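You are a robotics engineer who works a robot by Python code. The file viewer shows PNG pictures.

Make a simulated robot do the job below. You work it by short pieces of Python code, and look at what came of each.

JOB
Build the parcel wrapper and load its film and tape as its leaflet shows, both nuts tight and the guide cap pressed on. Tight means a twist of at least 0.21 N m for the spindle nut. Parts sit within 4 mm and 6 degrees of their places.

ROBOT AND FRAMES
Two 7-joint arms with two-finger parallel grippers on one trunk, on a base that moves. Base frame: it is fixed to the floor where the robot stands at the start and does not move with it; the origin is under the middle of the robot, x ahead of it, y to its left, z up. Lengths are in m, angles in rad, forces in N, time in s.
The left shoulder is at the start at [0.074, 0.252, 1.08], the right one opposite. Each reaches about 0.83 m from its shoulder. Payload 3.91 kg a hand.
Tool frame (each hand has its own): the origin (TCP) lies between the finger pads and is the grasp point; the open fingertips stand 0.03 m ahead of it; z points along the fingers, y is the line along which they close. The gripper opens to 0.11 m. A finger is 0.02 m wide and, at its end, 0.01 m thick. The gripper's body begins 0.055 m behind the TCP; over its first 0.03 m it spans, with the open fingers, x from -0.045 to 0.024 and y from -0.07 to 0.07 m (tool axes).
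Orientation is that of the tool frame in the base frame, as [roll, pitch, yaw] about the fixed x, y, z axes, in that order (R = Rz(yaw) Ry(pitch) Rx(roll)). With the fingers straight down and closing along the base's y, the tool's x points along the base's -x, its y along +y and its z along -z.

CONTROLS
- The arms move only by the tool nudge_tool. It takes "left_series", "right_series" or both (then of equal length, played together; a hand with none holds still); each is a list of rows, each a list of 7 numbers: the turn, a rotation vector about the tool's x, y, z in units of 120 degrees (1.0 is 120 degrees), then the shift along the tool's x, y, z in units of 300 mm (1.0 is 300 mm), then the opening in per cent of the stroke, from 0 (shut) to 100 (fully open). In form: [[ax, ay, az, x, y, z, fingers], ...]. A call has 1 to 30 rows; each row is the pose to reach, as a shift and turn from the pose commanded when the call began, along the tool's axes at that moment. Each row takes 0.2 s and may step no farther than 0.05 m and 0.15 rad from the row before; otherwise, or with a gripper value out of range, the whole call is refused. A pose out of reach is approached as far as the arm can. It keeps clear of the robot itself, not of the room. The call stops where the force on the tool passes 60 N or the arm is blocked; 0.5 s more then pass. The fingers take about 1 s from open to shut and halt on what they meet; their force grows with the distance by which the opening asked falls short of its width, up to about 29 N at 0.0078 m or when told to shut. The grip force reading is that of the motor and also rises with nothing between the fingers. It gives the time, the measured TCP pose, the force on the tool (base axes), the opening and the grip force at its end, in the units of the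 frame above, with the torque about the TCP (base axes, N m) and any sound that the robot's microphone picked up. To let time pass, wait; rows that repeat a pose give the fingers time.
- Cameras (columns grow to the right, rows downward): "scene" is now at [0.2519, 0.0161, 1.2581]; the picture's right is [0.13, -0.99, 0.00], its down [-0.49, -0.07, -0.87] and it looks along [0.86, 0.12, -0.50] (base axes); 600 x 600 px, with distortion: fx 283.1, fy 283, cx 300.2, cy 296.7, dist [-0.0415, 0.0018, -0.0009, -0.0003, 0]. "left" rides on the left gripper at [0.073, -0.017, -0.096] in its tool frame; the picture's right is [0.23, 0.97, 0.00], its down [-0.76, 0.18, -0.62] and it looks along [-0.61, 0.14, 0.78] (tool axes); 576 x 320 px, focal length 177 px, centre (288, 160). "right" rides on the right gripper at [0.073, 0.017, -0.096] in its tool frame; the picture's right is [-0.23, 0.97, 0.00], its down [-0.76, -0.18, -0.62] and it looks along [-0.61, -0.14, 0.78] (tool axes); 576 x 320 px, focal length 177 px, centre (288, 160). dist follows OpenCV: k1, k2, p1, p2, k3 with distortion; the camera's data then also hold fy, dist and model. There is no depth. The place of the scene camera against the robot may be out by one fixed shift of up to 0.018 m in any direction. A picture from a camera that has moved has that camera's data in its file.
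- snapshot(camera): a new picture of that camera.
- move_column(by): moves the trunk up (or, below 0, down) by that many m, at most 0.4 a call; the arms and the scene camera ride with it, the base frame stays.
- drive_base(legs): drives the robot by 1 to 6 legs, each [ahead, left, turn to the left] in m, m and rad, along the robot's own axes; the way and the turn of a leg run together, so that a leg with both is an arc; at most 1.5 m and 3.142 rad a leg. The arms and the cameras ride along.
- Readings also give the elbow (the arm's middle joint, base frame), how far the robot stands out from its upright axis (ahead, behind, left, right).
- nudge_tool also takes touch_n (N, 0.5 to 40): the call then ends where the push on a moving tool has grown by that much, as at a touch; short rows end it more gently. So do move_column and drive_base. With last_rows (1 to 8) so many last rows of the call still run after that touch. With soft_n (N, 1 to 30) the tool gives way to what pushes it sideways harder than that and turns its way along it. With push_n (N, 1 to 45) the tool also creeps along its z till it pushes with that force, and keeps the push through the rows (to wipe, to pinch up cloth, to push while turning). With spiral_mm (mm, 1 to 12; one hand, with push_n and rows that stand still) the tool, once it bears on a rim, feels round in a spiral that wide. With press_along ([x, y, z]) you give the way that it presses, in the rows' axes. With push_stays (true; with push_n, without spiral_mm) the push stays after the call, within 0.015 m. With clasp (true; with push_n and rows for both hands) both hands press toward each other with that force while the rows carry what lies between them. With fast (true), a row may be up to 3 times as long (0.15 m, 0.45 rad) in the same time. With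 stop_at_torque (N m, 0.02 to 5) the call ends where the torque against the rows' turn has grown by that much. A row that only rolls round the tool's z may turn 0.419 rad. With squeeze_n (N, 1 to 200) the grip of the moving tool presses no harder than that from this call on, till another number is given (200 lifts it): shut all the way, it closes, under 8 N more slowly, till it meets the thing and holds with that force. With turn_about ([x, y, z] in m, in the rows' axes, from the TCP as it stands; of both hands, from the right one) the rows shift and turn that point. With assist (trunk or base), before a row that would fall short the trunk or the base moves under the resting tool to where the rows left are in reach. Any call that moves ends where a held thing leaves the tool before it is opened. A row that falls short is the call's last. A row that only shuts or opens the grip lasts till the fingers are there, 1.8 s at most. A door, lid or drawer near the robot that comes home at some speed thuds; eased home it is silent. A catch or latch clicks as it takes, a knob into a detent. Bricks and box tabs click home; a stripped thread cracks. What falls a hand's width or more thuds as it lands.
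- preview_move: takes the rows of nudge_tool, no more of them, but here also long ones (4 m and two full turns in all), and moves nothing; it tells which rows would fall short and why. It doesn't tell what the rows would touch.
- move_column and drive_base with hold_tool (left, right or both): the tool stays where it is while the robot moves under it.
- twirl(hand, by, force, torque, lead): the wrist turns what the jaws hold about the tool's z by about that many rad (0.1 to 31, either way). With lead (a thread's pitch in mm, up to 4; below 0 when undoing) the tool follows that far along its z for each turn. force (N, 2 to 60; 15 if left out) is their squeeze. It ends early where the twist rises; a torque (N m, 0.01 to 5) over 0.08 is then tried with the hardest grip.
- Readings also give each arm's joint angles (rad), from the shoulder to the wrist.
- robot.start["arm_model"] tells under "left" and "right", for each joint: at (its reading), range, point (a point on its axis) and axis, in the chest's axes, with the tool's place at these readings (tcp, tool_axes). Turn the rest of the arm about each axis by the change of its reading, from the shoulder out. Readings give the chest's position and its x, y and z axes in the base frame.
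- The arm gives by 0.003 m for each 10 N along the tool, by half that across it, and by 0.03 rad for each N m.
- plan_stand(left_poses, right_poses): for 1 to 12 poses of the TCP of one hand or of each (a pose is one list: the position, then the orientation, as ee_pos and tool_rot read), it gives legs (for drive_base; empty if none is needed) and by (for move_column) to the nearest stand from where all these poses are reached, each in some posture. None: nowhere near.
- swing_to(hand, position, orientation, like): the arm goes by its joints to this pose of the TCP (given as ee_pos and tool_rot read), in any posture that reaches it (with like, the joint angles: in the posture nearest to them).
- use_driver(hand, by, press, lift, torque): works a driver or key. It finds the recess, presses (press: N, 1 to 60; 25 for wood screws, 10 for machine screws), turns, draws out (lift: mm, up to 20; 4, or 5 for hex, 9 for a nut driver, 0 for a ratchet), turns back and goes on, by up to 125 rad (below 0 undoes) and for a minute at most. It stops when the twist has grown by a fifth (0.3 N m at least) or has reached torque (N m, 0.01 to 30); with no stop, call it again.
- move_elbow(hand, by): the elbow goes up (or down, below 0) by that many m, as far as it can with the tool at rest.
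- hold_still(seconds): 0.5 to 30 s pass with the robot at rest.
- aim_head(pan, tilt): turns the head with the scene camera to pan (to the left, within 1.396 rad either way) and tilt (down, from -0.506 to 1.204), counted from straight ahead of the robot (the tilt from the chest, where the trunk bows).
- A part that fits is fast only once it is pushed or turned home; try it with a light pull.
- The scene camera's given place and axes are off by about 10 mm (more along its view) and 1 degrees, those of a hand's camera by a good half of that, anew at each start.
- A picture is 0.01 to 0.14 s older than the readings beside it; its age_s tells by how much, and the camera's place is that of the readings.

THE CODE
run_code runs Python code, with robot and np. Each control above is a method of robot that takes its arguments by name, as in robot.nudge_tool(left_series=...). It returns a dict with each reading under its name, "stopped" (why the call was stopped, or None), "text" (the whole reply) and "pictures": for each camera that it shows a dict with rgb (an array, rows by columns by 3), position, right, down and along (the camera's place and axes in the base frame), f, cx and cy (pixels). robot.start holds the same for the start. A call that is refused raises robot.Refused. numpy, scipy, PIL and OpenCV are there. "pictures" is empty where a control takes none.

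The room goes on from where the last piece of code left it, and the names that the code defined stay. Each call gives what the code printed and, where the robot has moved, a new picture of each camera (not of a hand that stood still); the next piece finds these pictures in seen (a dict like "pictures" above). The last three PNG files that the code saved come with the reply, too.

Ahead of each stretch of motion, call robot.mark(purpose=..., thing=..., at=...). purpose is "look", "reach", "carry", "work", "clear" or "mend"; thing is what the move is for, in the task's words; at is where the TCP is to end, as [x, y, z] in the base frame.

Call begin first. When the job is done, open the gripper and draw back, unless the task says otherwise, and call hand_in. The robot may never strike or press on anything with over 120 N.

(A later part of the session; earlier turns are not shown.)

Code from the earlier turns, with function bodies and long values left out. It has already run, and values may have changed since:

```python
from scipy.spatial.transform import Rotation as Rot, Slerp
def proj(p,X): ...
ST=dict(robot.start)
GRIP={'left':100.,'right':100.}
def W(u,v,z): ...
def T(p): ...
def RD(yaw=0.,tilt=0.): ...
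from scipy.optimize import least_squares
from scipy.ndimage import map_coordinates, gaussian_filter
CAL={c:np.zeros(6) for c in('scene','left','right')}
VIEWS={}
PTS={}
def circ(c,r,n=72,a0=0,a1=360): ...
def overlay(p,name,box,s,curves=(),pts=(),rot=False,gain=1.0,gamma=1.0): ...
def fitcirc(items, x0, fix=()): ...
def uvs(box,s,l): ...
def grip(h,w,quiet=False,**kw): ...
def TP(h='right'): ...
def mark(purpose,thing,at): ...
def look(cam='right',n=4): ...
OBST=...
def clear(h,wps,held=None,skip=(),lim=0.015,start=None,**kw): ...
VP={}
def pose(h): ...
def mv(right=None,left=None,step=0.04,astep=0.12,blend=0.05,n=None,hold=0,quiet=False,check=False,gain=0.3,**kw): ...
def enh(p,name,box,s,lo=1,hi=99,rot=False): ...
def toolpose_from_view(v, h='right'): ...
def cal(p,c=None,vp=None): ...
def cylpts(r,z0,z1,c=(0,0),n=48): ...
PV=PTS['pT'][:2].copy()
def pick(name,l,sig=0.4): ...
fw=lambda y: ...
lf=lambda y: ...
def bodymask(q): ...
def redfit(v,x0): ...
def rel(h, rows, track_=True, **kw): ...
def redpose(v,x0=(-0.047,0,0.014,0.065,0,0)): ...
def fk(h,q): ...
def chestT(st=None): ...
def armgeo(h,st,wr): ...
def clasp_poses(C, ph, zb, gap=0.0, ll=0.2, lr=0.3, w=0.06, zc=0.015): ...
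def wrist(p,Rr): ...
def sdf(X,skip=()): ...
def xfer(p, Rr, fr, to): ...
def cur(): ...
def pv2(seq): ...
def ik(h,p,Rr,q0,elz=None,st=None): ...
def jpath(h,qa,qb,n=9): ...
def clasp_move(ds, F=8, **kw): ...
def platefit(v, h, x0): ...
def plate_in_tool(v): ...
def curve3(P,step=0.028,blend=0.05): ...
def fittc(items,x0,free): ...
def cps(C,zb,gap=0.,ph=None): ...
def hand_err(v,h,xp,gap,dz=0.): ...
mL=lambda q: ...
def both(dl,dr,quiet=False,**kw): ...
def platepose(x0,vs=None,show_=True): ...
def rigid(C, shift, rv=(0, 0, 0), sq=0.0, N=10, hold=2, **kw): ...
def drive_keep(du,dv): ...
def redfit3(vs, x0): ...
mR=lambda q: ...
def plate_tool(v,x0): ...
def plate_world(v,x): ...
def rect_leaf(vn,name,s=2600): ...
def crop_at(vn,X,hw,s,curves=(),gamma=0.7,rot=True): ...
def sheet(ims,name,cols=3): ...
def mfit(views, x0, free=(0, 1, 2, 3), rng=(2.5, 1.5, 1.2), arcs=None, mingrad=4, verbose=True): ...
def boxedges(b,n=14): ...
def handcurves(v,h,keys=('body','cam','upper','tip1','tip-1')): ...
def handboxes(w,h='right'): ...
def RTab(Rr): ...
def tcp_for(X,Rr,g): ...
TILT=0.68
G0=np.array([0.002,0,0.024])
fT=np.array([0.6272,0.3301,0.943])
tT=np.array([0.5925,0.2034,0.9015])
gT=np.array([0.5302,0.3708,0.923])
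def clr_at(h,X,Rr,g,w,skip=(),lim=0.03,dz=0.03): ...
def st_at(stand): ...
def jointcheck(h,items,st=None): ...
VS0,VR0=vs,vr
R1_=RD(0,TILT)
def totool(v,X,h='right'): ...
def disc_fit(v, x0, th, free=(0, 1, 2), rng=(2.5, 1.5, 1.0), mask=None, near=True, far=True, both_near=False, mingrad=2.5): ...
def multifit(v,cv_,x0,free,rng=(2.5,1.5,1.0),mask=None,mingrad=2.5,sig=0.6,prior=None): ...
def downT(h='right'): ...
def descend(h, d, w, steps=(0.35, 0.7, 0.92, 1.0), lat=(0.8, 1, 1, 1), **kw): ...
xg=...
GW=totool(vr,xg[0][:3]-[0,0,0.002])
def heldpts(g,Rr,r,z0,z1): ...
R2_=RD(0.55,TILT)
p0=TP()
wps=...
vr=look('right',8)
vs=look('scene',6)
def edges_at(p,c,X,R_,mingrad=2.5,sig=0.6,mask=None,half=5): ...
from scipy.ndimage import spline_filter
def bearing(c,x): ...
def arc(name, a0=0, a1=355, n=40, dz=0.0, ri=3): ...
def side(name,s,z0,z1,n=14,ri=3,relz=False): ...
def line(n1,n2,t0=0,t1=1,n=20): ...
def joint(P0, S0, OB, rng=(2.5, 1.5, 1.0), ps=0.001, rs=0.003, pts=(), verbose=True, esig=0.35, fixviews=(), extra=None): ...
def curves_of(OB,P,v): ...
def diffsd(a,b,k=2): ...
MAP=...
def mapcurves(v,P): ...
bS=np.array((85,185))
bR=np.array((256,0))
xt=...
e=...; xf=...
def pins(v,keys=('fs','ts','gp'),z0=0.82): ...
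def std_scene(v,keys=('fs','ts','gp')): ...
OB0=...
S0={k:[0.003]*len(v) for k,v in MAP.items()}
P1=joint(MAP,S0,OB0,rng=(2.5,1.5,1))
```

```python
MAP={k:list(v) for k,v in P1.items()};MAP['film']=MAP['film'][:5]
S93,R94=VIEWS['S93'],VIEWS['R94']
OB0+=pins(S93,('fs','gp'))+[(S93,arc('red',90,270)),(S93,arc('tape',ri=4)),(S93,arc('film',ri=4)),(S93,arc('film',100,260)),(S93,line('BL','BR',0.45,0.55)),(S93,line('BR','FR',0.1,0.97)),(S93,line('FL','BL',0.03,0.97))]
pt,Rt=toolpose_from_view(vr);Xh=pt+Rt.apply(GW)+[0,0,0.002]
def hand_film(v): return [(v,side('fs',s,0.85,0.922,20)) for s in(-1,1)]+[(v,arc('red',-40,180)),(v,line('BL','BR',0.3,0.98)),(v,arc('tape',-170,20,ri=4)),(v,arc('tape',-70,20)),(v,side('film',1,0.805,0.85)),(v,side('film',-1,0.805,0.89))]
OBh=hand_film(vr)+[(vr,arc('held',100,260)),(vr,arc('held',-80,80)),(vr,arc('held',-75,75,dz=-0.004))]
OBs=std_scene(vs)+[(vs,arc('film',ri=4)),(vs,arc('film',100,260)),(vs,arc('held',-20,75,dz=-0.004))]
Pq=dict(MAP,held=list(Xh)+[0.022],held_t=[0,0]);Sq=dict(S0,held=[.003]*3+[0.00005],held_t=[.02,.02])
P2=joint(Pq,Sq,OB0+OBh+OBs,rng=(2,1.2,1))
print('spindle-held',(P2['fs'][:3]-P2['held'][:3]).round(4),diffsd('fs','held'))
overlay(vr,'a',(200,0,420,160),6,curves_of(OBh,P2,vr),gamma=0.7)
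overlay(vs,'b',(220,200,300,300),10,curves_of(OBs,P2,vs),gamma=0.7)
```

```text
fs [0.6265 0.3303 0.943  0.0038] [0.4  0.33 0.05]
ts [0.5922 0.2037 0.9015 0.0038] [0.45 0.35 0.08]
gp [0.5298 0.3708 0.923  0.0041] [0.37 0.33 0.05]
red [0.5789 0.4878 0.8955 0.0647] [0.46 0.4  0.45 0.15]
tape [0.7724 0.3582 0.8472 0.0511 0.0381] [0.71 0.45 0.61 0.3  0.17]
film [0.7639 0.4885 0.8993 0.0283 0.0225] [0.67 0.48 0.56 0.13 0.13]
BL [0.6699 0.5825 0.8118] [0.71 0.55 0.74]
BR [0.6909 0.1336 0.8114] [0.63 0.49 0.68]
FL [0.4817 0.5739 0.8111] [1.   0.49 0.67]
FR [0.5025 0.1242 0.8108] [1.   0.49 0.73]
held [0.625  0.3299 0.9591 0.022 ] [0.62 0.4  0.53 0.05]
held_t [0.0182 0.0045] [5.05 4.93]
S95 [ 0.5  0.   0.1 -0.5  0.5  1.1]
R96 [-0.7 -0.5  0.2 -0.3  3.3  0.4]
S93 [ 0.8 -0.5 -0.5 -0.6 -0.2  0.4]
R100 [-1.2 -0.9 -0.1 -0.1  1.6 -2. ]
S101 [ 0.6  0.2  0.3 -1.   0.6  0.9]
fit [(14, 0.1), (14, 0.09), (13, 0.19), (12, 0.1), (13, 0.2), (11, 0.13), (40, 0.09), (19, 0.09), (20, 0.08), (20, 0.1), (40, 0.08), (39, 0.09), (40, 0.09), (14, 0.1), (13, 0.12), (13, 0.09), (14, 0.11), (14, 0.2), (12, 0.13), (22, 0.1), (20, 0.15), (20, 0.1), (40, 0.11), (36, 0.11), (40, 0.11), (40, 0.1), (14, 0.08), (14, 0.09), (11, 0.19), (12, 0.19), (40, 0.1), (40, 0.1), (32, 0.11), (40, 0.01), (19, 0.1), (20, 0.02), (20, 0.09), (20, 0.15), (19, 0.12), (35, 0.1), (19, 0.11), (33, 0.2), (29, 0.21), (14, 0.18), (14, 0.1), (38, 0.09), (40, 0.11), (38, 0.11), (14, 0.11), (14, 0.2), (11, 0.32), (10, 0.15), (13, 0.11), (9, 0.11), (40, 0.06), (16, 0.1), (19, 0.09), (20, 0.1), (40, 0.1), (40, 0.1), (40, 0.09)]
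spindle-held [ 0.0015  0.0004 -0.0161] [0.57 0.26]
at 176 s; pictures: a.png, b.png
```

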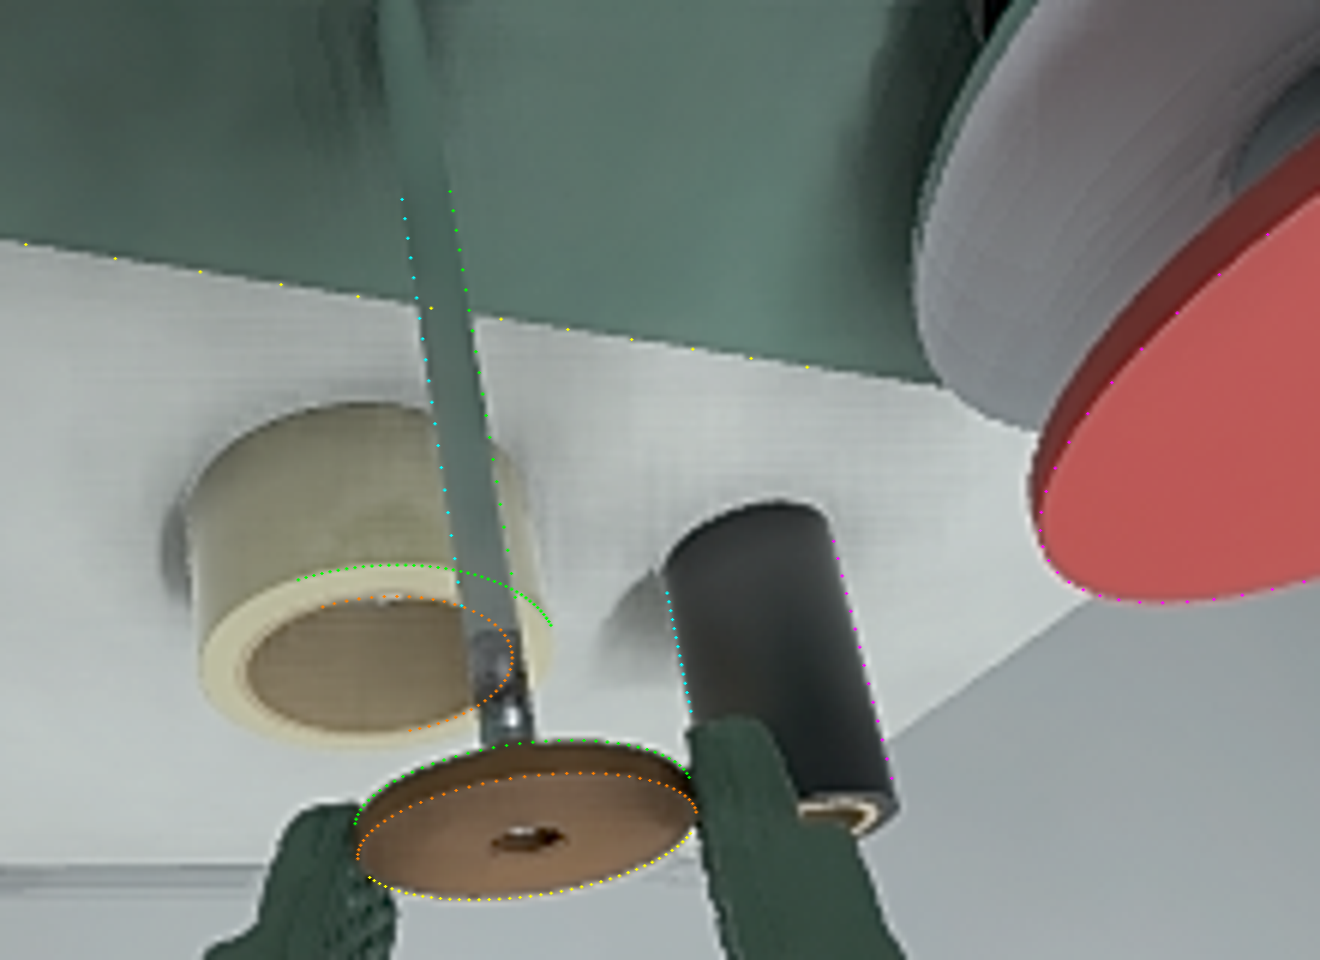

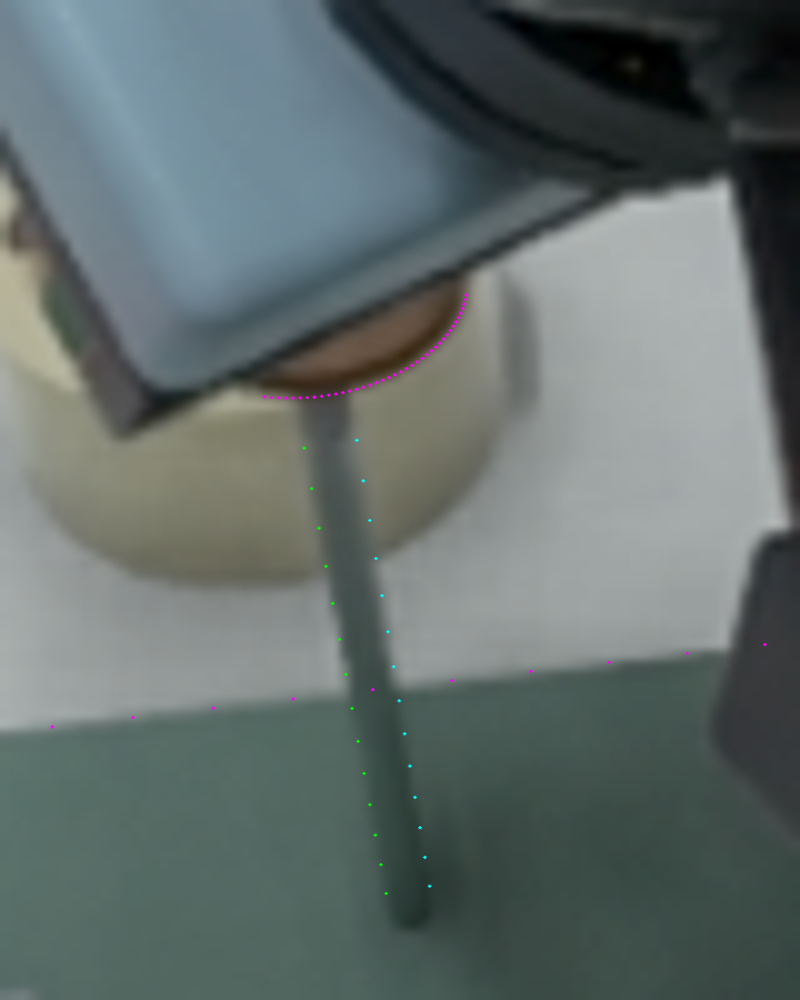

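```python
print(totool(vr,P2['held'][:3]-[0,0,0.002]),GW)
MAP={k:list(P2[k]) for k in MAP}
OBST['filmroll']=(0.7639,0.4885,0.0285,0.8,0.9);OBST['taperoll']=(0.7724,0.3582,0.0512,0.8,0.848)
def relT(h,ds,w=None,**kw):
    Ri=pose(h)[1].inv();w=GRIP[h]/100*0.11 if w is None else w
    return rel(h,[tuple(Ri.apply(W(*d)))+(w,) for d in ds],**kw)
du,dv=0.0014,0.0004
r=relT('right',[(du,dv,-z) for z in(0.004,0.008,0.0105,0.0125,0.0145,0.017,0.021)],touch_n=3)
if not r['stopped']:
    r=relT('right',[(0,0,-z) for z in(0.015,0.04,0.07,0.095,0.107,0.1115)],touch_n=8)
vr=look('right',4)
overlay(vr,'a',(180,40,400,200),5,gamma=0.6)
```

```text
[ 0.0018 -0.0001  0.0246] [ 0.0021 -0.0001  0.024 ]
t=178.3 stop=None
 right T[0.6164 0.324  0.9574] rv[ 0.188 -0.663  0.529] F[-0.8 -0.2 -0.1] M[0.02 0.02 0.03] w 0.0432 ff 17.1 elbow[ 0.48 -0.05  1.1 ] q7 -2.03
t=183.1 stop=None
 right T[0.6166 0.3239 0.8462] rv[ 0.189 -0.664  0.529] F[ 0.3 -0.1  0.2] M[ 0.02 -0.02 -0.05] w 0.0432 ff 16.9 elbow[ 0.48 -0.05  1.03] q7 -1.967
at 183 s; pictures: scene, right, a.png
```

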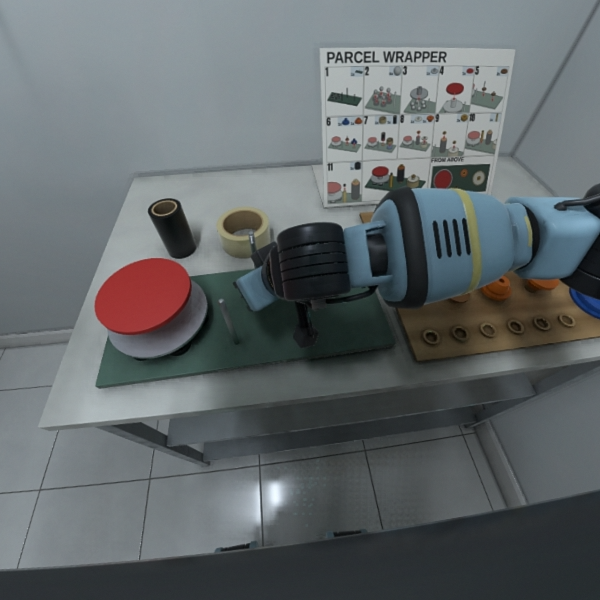

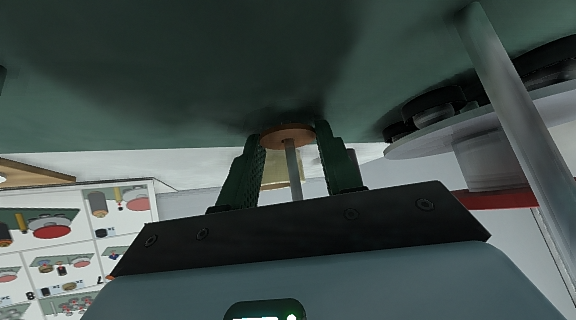

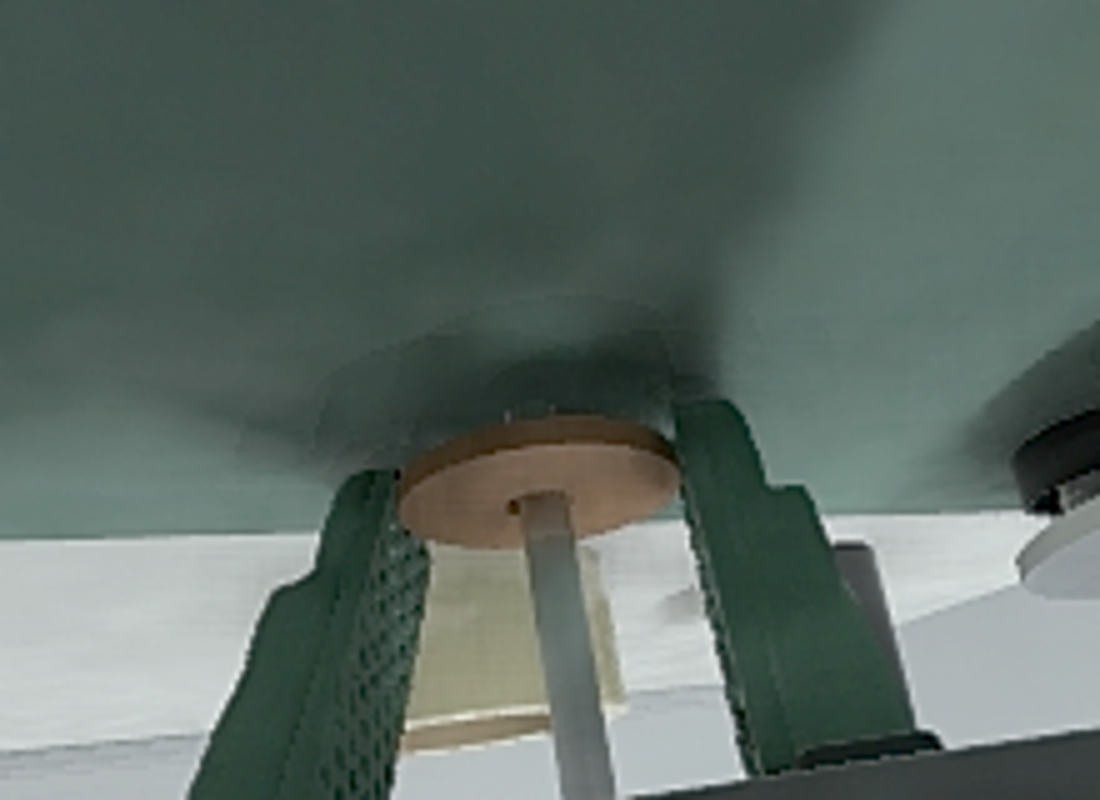

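```python
enh(vr,'c',(370,60,576,260),6)
VLOW=vr
OBST['filmsp']=(0.6265,0.3303,0.004,0.81,0.943);OBST['guide']=(0.5298,0.3708,0.0042,0.81,0.923);OBST['tapesp']=(0.5922,0.2037,0.004,0.81,0.902)
mark('clear','washer',TP()+[-0.04,-0.03,0.1])
r=grip('right',0.058,quiet=True)
p0=TP();zt=RTab(pose('right')[1]).apply([0,0,1]);Xw=np.array([0.5816,-0.0107,0.8185]);ph=tcp_for(Xw+[0,0,0.028],R1_,G0)
wps=[(p0-0.03*zt+[0,0,0.015],None,None),(p0-0.05*zt+[0,0,0.085],None,None),((0.572,0.15,0.965),RD(0.2,TILT),None),(ph+[0,0.005,0.04],R1_,None),(ph,R1_,None)]
clear('right',wps,lim=0.025);mv(right=wps,check='only')
vr=look('right',4);overlay(vr,'a',(180,40,400,200),5,gamma=0.6)
```

```text
clearance {'guide': (0.0212, 'body', array([0.614, 0.322, 0.853])), 'filmsp': (0.0106, 'body', array([0.614, 0.322, 0.853])), 'cA': (0.0176, 'tip-1', array([ 0.568, -0.011,  0.866])), 'w2': (0.0173, 'tip-1', array([ 0.568, -0.011,  0.866])), 'cA2': (0.0173, 'tip-1', array([ 0.568, -0.011,  0.866])), 'table': (0.013, 'tip-1', array([0.614, 0.322, 0.853]))}
13 every row is in reach
at 184 s; pictures: scene, right, c.png, a.png
```

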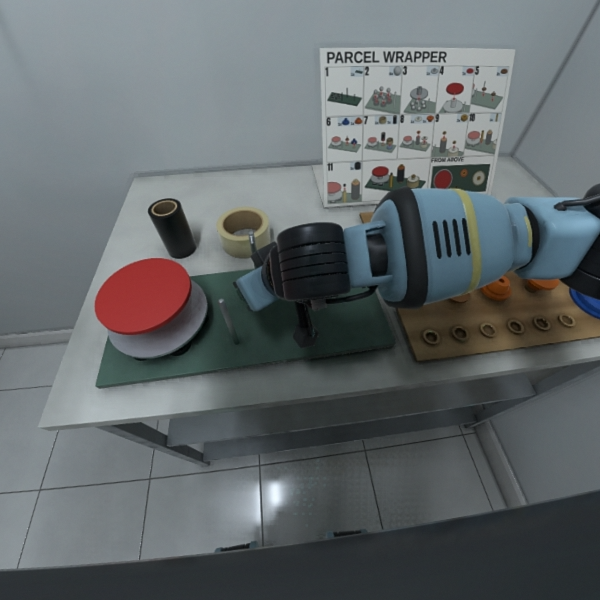

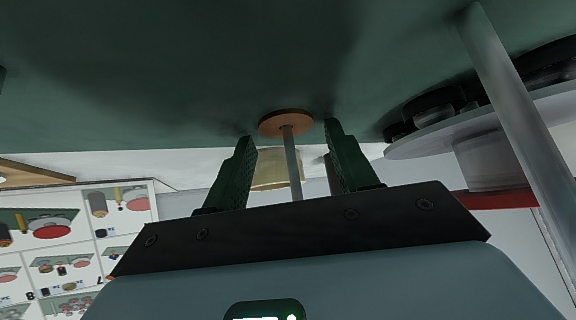

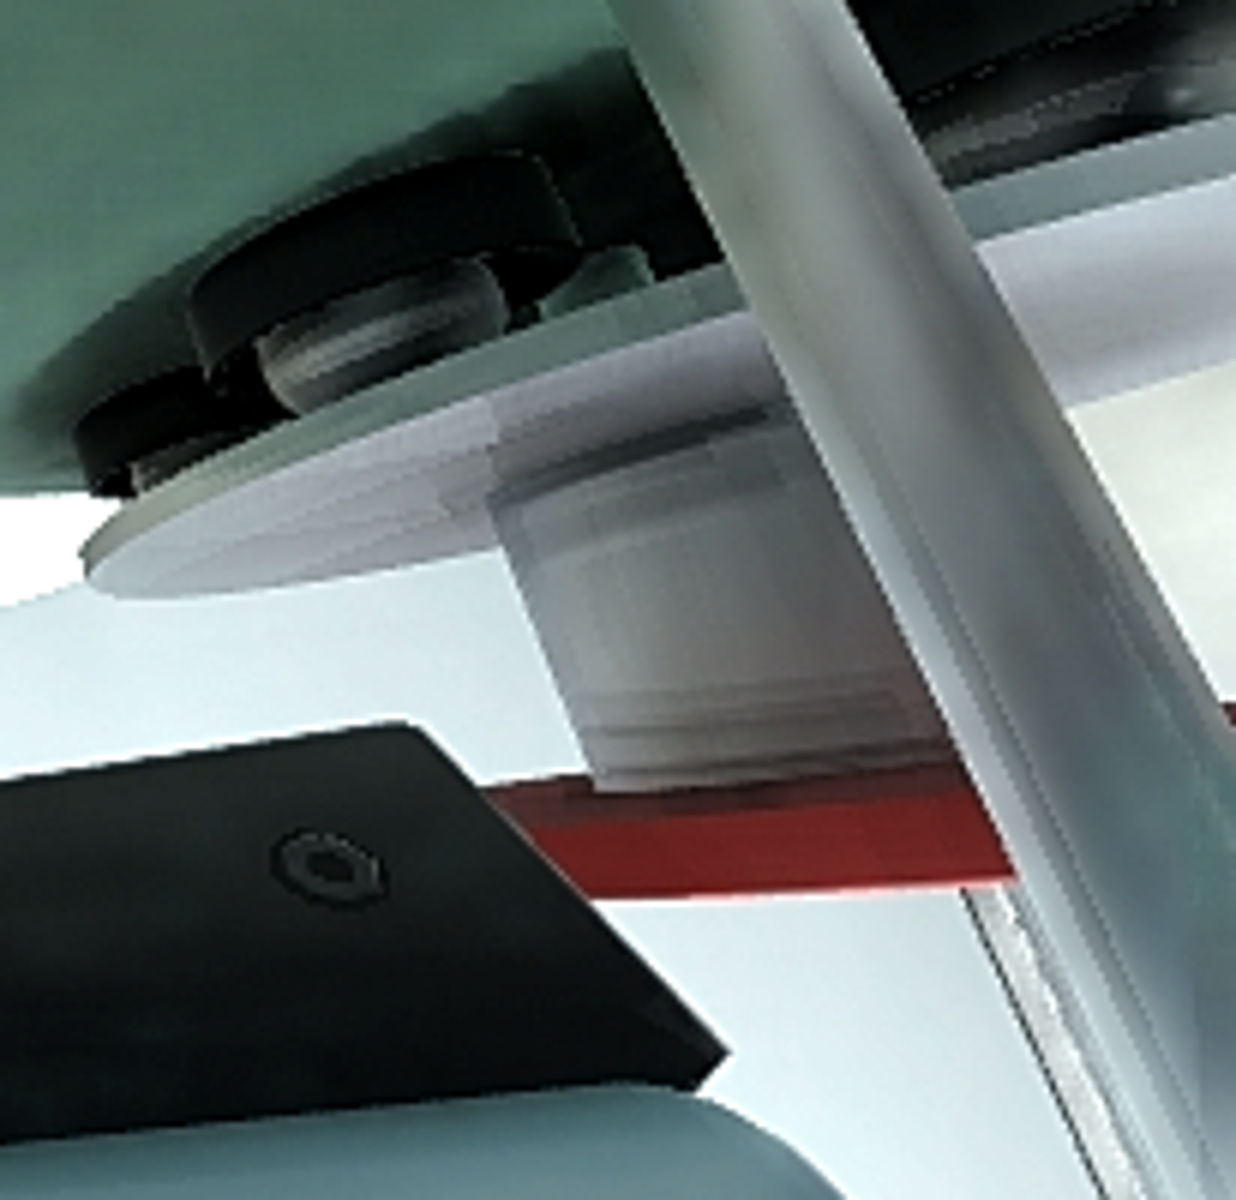

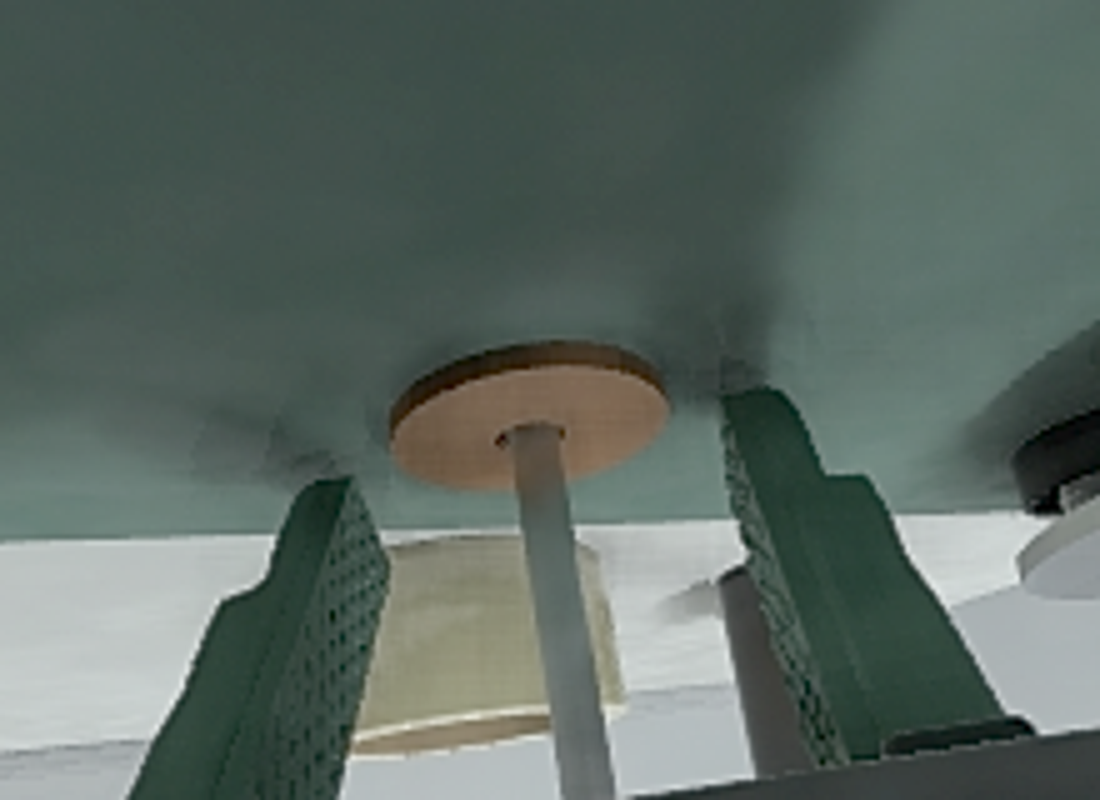

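```python
VLOW2=vr
mark('reach','washer',tcp_for(Xw,R1_,G0))
r=mv(right=wps,step=0.04)
vr=look('right',6)
x1=disc_fit(vr,[0.5825,-0.0115,0.821,0.022],0.004,rng=(3,2,1.2,1));x1=disc_fit(vr,x1[0],0.004,both_near=True,rng=(1,1));print(x1)
Xt=totool(vr,x1[0][:3]-[0,0,0.002]);d=Xt-G0;print(d,T(pose('right')[1].apply(d)))
sheet([crop_at(vr,x1[0][:3],48,9,[circ(x1[0][:3],0.022,48),circ(x1[0][:3]-[0,0,.004],0.022,48)])],'a',1)
```

```text
t=186.8 stop=None
 right T[ 0.5683 -0.0107  0.8667] rv[ 0.   -0.68  0.  ] F[0.4 0.3 0.9] M[-0.   -0.01 -0.03] w 0.0584 ff 0.1 elbow[ 0.26 -0.25  1.06] q7 -1.943
(array([ 0.5842, -0.0115,  0.8208,  0.022 ]), 0.103, [48, 34, 34])
[ 0.0172 -0.0002  0.0225] [ 0.0007 -0.0002 -0.0283]
at 187 s; pictures: scene, right, a.png
```

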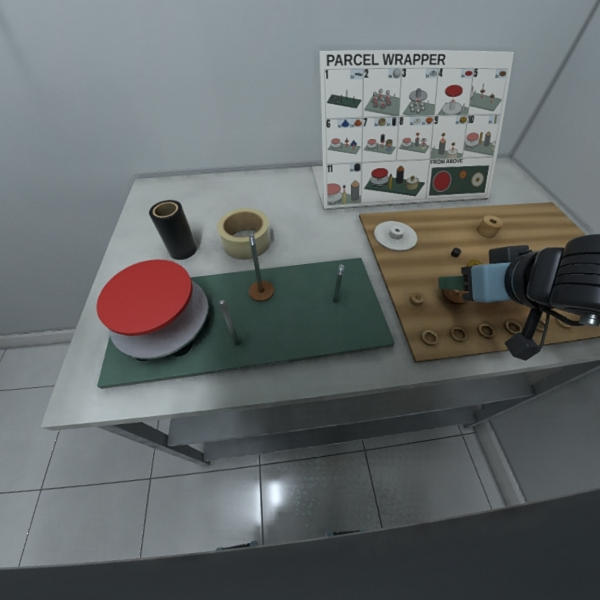

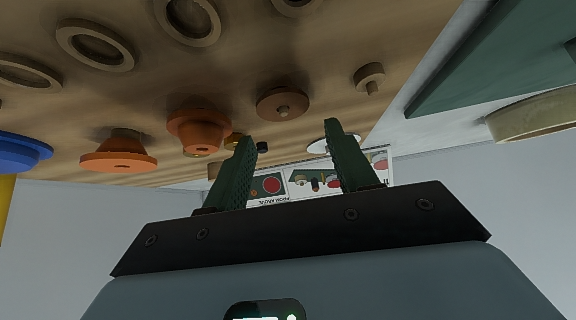

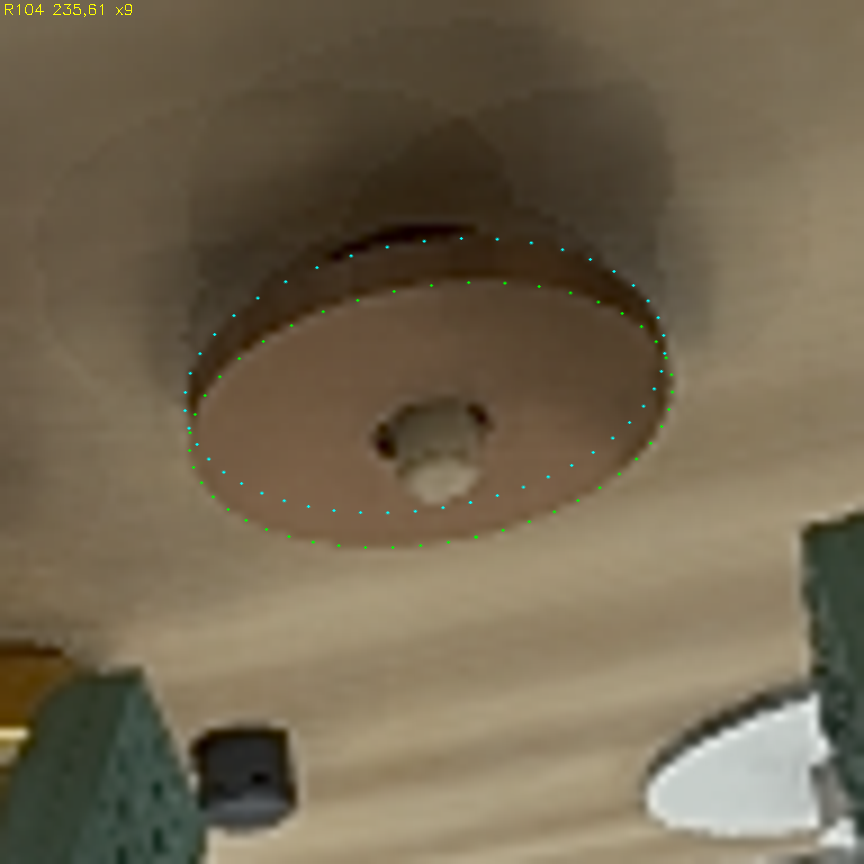

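```python
r=descend('right',d-0.0005*downT(),0.058,touch_n=6)
assert not r['stopped']
r=grip('right',0,squeeze_n=20);assert 0.041<ST['right_width']<0.046
vr=look('right',4);pt,Rt=toolpose_from_view(vr)
xg=disc_fit(vr,list(pt+Rt.apply(G0)+[0,0,.002])+[0.022],0.004,rng=(2,1.5,1),both_near=True);GW=totool(vr,xg[0][:3]-[0,0,0.002]);print(xg,GW)
assert np.linalg.norm(GW-G0)<0.003
OBST.pop('w2');tT=np.array(MAP['ts'][:3]);fT=np.array(MAP['fs'][:3]);gT=np.array(MAP['gp'][:3])
R3_=RD(0.4,TILT);p0=TP()
wps=[(p0+[0,0,0.03],None,None),(tcp_for([0.585,0.06,0.925],RD(0.12,TILT),GW),RD(0.12,TILT),None),(tcp_for([tT[0],tT[1]-0.02,0.942],R3_,GW),R3_,None),(tcp_for([tT[0],tT[1],0.918],R3_,GW),R3_,None)]
clear('right',wps,held=heldpts(GW,R1_,0.022,-0.002,0.002),lim=0.025)
mark('carry','washer',tcp_for([tT[0],tT[1],0.825],R3_,GW))
r=mv(right=wps,check=True,step=0.035)
vr=look('right',8);vs=look('scene',6)
overlay(vr,'a',(0,0,576,320),2.5,mapcurves(vr,MAP),gamma=0.7)
overlay(vs,'b',(260,190,420,350),6,mapcurves(vs,MAP),gamma=0.7)
```

```text
t=188.5 stop=None
 right T[ 0.5689 -0.0108  0.8388] rv[ 0.    -0.679  0.   ] F[-0.2  0.4 -0.6] M[-0.    0.03 -0.03] w 0.0584 ff 0.0 elbow[ 0.27 -0.25  1.06] q7 -1.885
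t=189.4 stop=None
 right T[ 0.5689 -0.0108  0.8388] rv[ 0.    -0.679  0.   ] F[-0.3 -0.1  0.1] M[ 0.03 -0.01 -0.03] w 0.043 ff 16.8 elbow[ 0.27 -0.25  1.06] q7 -1.885
 * left_mean force: [0.06, -0.1, -0.42]
 * right_mean force: [-0.16, -0.02, 0.03]
(array([ 0.5827, -0.011 ,  0.8226,  0.022 ]), 0.105, [46, 35, 36]) [ 0.0013 -0.      0.0245]
clearance {'tapesp': (0.014, 'held', array([0.579, 0.198, 0.938])), 'cA': (0.0153, 'fing-1', array([ 0.569, -0.011,  0.846])), 'cA2': (0.0153, 'fing-1', array([ 0.569, -0.011,  0.846])), 'table': (0.0134, 'tip1', array([ 0.569, -0.011,  0.846]))}
t=191.6 stop=None
 right T[0.5787 0.1982 0.9379] rv[ 0.136 -0.671  0.384] F[-0.2 -0.4  0.9] M[ 0.02  0.   -0.01] w 0.043 ff 17.0 elbow[ 0.42 -0.15  1.08] q7 -1.936
Traceback (most recent call last):
  File "code109", line 14, in <module>
    overlay(vr,'a',(0,0,576,320),2.5,mapcurves(vr,MAP),gamma=0.7)
                                     ~~~~~~~~~^^^^^^^^
  File "code103", line 66, in mapcurves
    c=cal(v);return [np.vstack([arc('tape')(P,c),arc('tape',ri=4)(P,c),arc('film')(P,c),arc('film',ri=4)(P,c)]),np.vstack([side(k,s,0.815,P[k][2])(P,c) for k in('fs','ts','gp') for s in(-1,1)]),arc('red')(P,c),np.vstack([line(a,b,n=40)(P,c) for a,b in(('BL','BR'),('BR','FR'),('FR','FL'),('FL','BL'))])]
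                                                                                                                                                                                                                             ~~~~~~~~~~~~~~^^^^^
  File "code103", line 26, in <lambda>
    def line(n1,n2,t0=0,t1=1,n=20): return lambda P,c:P[n1][:3]+np.linspace(t0,t1,n)[:,None]*(P[n2][:3]-P[n1][:3])
                                                                                              ~~~~~~~~~^~~~~~~~~~
TypeError: unsupported operand type(s) for -: 'list' and 'list'
at 192 s; pictures: scene, right
```

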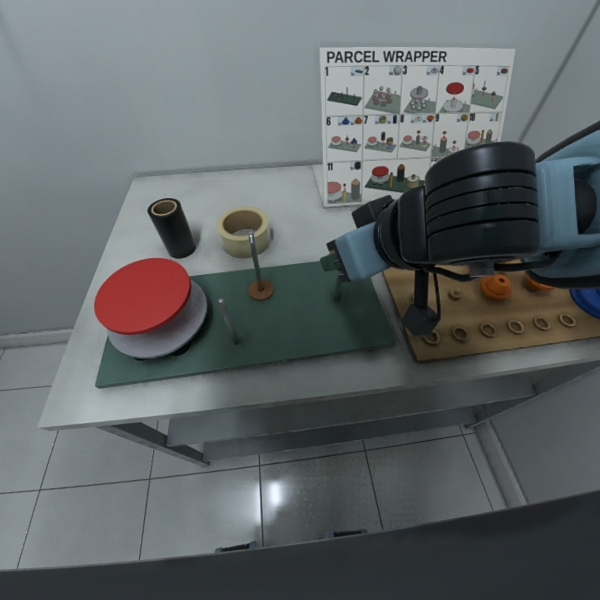

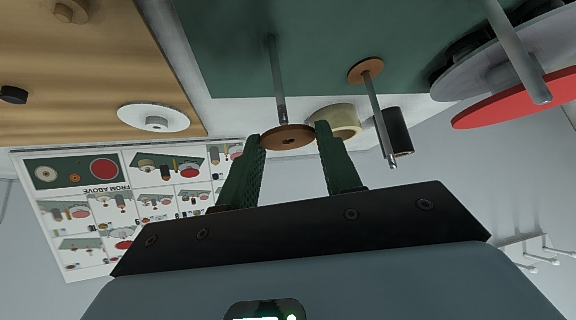

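```python
MAP={k:np.array(v) for k,v in MAP.items()}
pt,Rt=toolpose_from_view(vr);Xh=pt+Rt.apply(GW)+[0,0,0.002]
OBh=[(vr,side('ts',s,0.83,0.882,20)) for s in(-1,1)]+[(vr,side('fs',s,0.82,0.925,20)) for s in(-1,1)]+[(vr,side('gp',s,0.85,0.915,20)) for s in(-1,1)]
OBh+=[(vr,arc('red',0,170)),(vr,line('BL','BR',0.35,0.98)),(vr,line('BR','FR',0.02,0.5)),(vr,side('film',-1,0.805,0.89))]
OBH=[(vr,arc('held',100,260)),(vr,arc('held',-80,80)),(vr,arc('held',-75,75,dz=-0.004))]
OBF=OB0+hand_film(VIEWS['R100'])
Pq=dict(MAP,held=list(Xh)+[0.022],held_t=[0,0]);Sq=dict(S0,held=[.003]*3+[0.00005],held_t=[.02,.02])
P2=joint(Pq,Sq,OBF+OBh+OBH,rng=(2.5,1.5,1))
print('spindle-held',(P2['ts'][:3]-P2['held'][:3]).round(4),diffsd('ts','held'),totool(vr,P2['held'][:3]-[0,0,0.002]),GW)
overlay(vr,'a',(180,0,576,190),3.6,curves_of(OBh+OBH,P2,vr),gamma=0.7)
overlay(vs,'b',(300,230,380,320),10,[circ(P2['held'][:3],0.022),circ(P2['held'][:3]-[0,0,.004],0.022)],gamma=0.7)
```

```text
fs [0.6269 0.3303 0.943  0.0039] [0.39 0.34 0.04]
ts [0.5924 0.2037 0.9015 0.0039] [0.46 0.35 0.06]
gp [0.53   0.3708 0.923  0.0041] [0.36 0.35 0.06]
red [0.5791 0.488  0.8955 0.0647] [0.46 0.42 0.43 0.17]
tape [0.7728 0.3583 0.8473 0.0512 0.0381] [0.71 0.45 0.6  0.3  0.17]
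film [0.7642 0.4887 0.8994 0.0283 0.0225] [0.66 0.49 0.56 0.14 0.15]
BL [0.6699 0.5828 0.8118] [0.72 0.56 0.73]
BR [0.6911 0.134  0.8118] [0.63 0.47 0.64]
FL [0.4817 0.5742 0.8109] [1.   0.5  0.69]
FR [0.5025 0.1243 0.8109] [1.   0.48 0.72]
held [0.5922 0.2048 0.9185 0.022 ] [0.84 0.44 0.52 0.05]
held_t [-0.0053  0.0014] [5.29 5.24]
S95 [ 0.6 -0.2  0.2 -0.   0.3  1.4]
R96 [-0.6 -0.7  0.1  0.4  3.   0.5]
S93 [ 0.6 -0.2 -0.2 -0.6 -0.4  0.6]
R100 [-0.9 -0.9  0.  -0.5  1.7 -1.5]
R106 [-0.8  0.7 -0.2 -1.8  5.1  0.4]
fit [(14, 0.1), (14, 0.1), (13, 0.18), (12, 0.15), (13, 0.18), (11, 0.13), (40, 0.09), (19, 0.11), (20, 0.08), (20, 0.01), (40, 0.09), (40, 0.09), (40, 0.09), (14, 0.12), (12, 0.07), (13, 0.07), (14, 0.07), (14, 0.27), (12, 0.15), (22, 0.11), (19, 0.1), (20, 0.1), (40, 0.12), (37, 0.11), (40, 0.11), (40, 0.09), (14, 0.1), (14, 0.1), (11, 0.18), (12, 0.11), (40, 0.12), (40, 0.09), (32, 0.1), (40, 0.01), (19, 0.1), (20, 0.02), (20, 0.07), (20, 0.11), (19, 0.11), (35, 0.09), (19, 0.11), (33, 0.19), (31, 0.17), (14, 0.15), (14, 0.1), (20, 0.09), (20, 0.11), (20, 0.15), (20, 0.3), (7, 0.38), (0, None), (39, 0.1), (19, 0.14), (20, 0.09), (14, 0.05), (39, 0.11), (38, 0.12), (38, 0.13)]
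spindle-held [ 0.0002 -0.0011 -0.017 ] [0.87 0.3 ] [ 0.0007 -0.0002  0.0254] [ 0.0013 -0.      0.0245]
at 192 s; pictures: a.png, b.png
```

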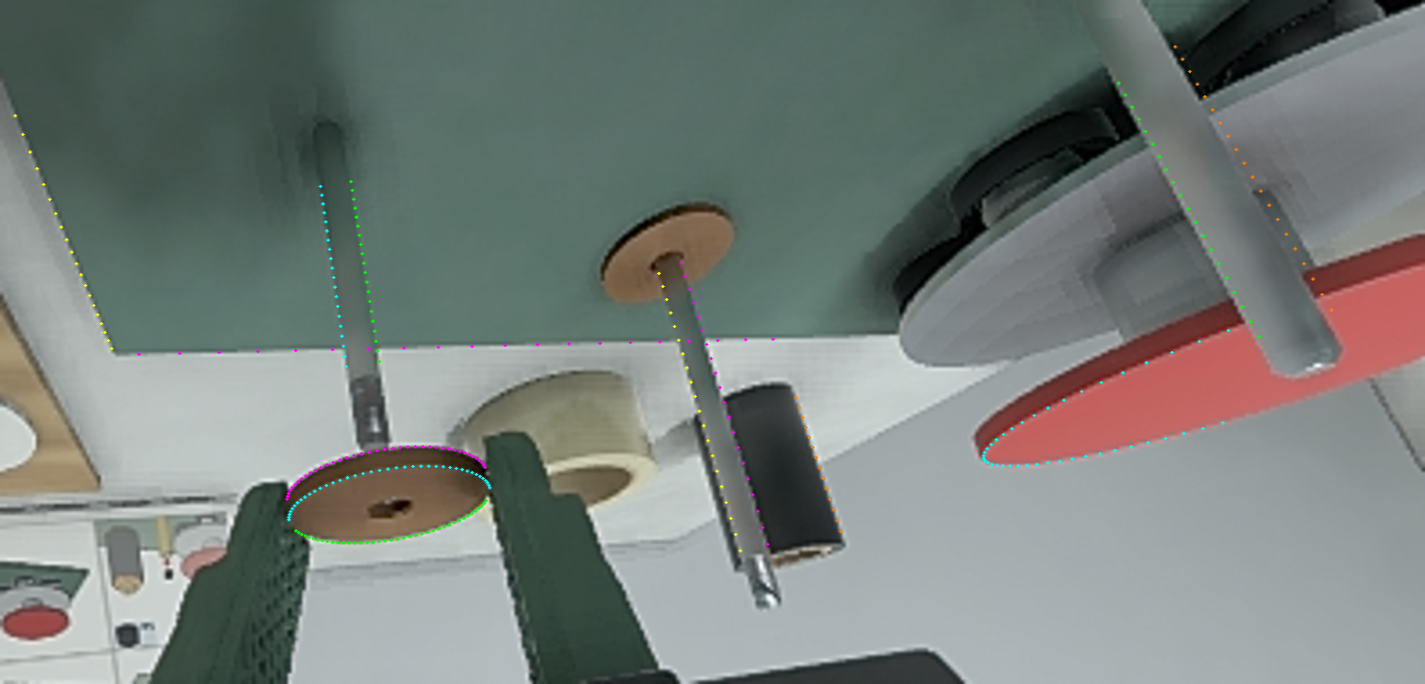

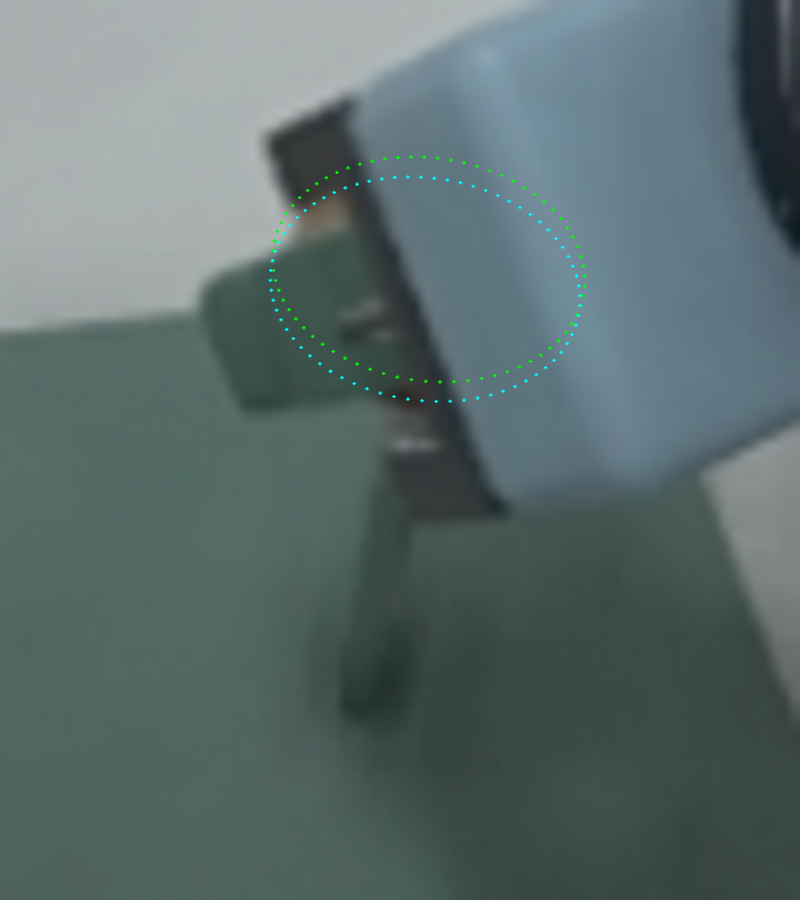

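```python
vp=VP[vr['name']].copy()
OBg=[(vr,(lambda s:lambda P,c:side('gp',s,0.895,0.917,20)(P,c))(s)) for s in(-1,1)]
OBh2=[o for i,o in enumerate(OBh) if i not in(4,5)]
# edges of the guide pin where it stands against the red platter and the green base
c=cal(vr);pg=[]
for z in(0.855,0.905,0.912):
    q=proj(c,np.array([*P2['gp'][:2],z]));print(z,q.round(1),proj(c,side('gp',-1,z,z,1)(P2,c)).round(1),proj(c,side('gp',1,z,z,1)(P2,c)).round(1))
VP[vr['name']]=vp+[-0.001,0,0,0,0,0]
P3=joint(dict(P2),Sq,OBF+OBh2+OBg+OBH,rng=(3.5,2,1),verbose=False)
print(VP[vr['name']]*1000,'spindle-held',(P3['ts'][:3]-P3['held'][:3]).round(4),diffsd('ts','held'),totool(vr,P3['held'][:3]-[0,0,0.002]),GW)
overlay(vr,'a',(180,0,576,190),3.6,curves_of(OBh2+OBg+OBH,P3,vr),gamma=0.7)
```

```text
0.855 [501.2  23. ] [[509.3  17.9]] [[493.3  27.8]]
0.905 [532.4  77.6] [[542.3  73.5]] [[523.   81.4]]
0.912 [537.3  86.1] [[547.5  82.2]] [[527.6  89.7]]
[-1.4522  0.5658 -0.4724 -1.38    2.2785  0.3256] spindle-held [ 0.0009 -0.0009 -0.017 ] [0.87 0.3 ] [ 0.0007 -0.0002  0.0254] [ 0.0013 -0.      0.0245]
at 192 s; pictures: a.png
```

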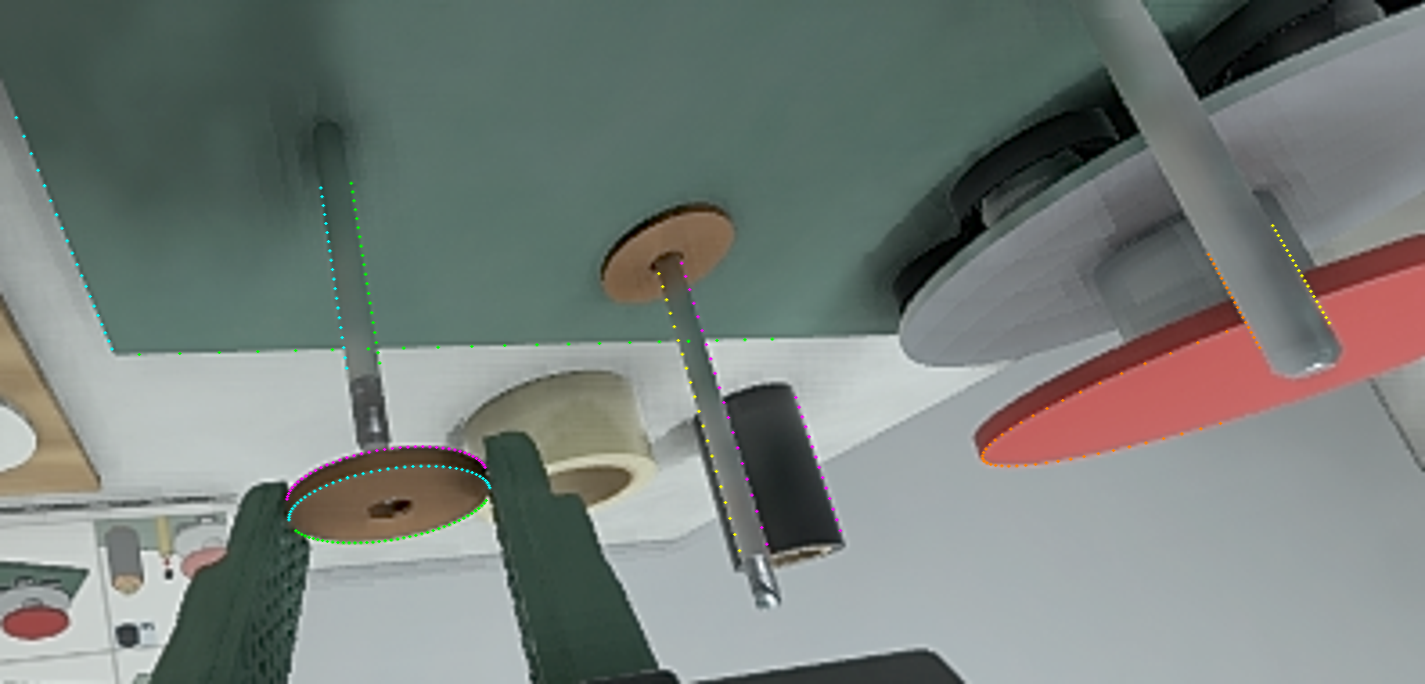

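```python
MAP={k:P3[k] for k in MAP};OBF=OBF+OBh2+OBg
du,dv=0.0012,-0.0008
r=relT('right',[(du,dv,-z) for z in(0.004,0.0085,0.0115,0.0135,0.0155,0.018,0.022)],touch_n=3)
if not r['stopped']:
    r=relT('right',[(0,0,-z) for z in(0.015,0.04,0.06,0.0705)],touch_n=8)
vr=look('right',4)
overlay(vr,'a',(180,40,400,200),5,gamma=0.6)
bl=PTS['bl']
sheet([crop_at(v,bl-[0,0,.025],60,4,[circ(bl,0.015,36),circ([bl[0],bl[1],0.81],0.043,48)]) for v in ['R27','R28','R32','R35',VR0,'R104']],'b')
```

```text
t=193.4 stop=stopped in row 7 (right hand): the force on the tool changed by as much as was asked; the commanded pose now lies on the row's line, as far along as the tool got
 right T[0.5797 0.1961 0.9238] rv[ 0.138 -0.668  0.384] F[0.2 0.2 0.6] M[-0.02 -0.    0.02] w 0.043 ff 17.9 elbow[ 0.42 -0.15  1.07] q7 -1.936
at 193 s; pictures: scene, right, a.png, b.png
```

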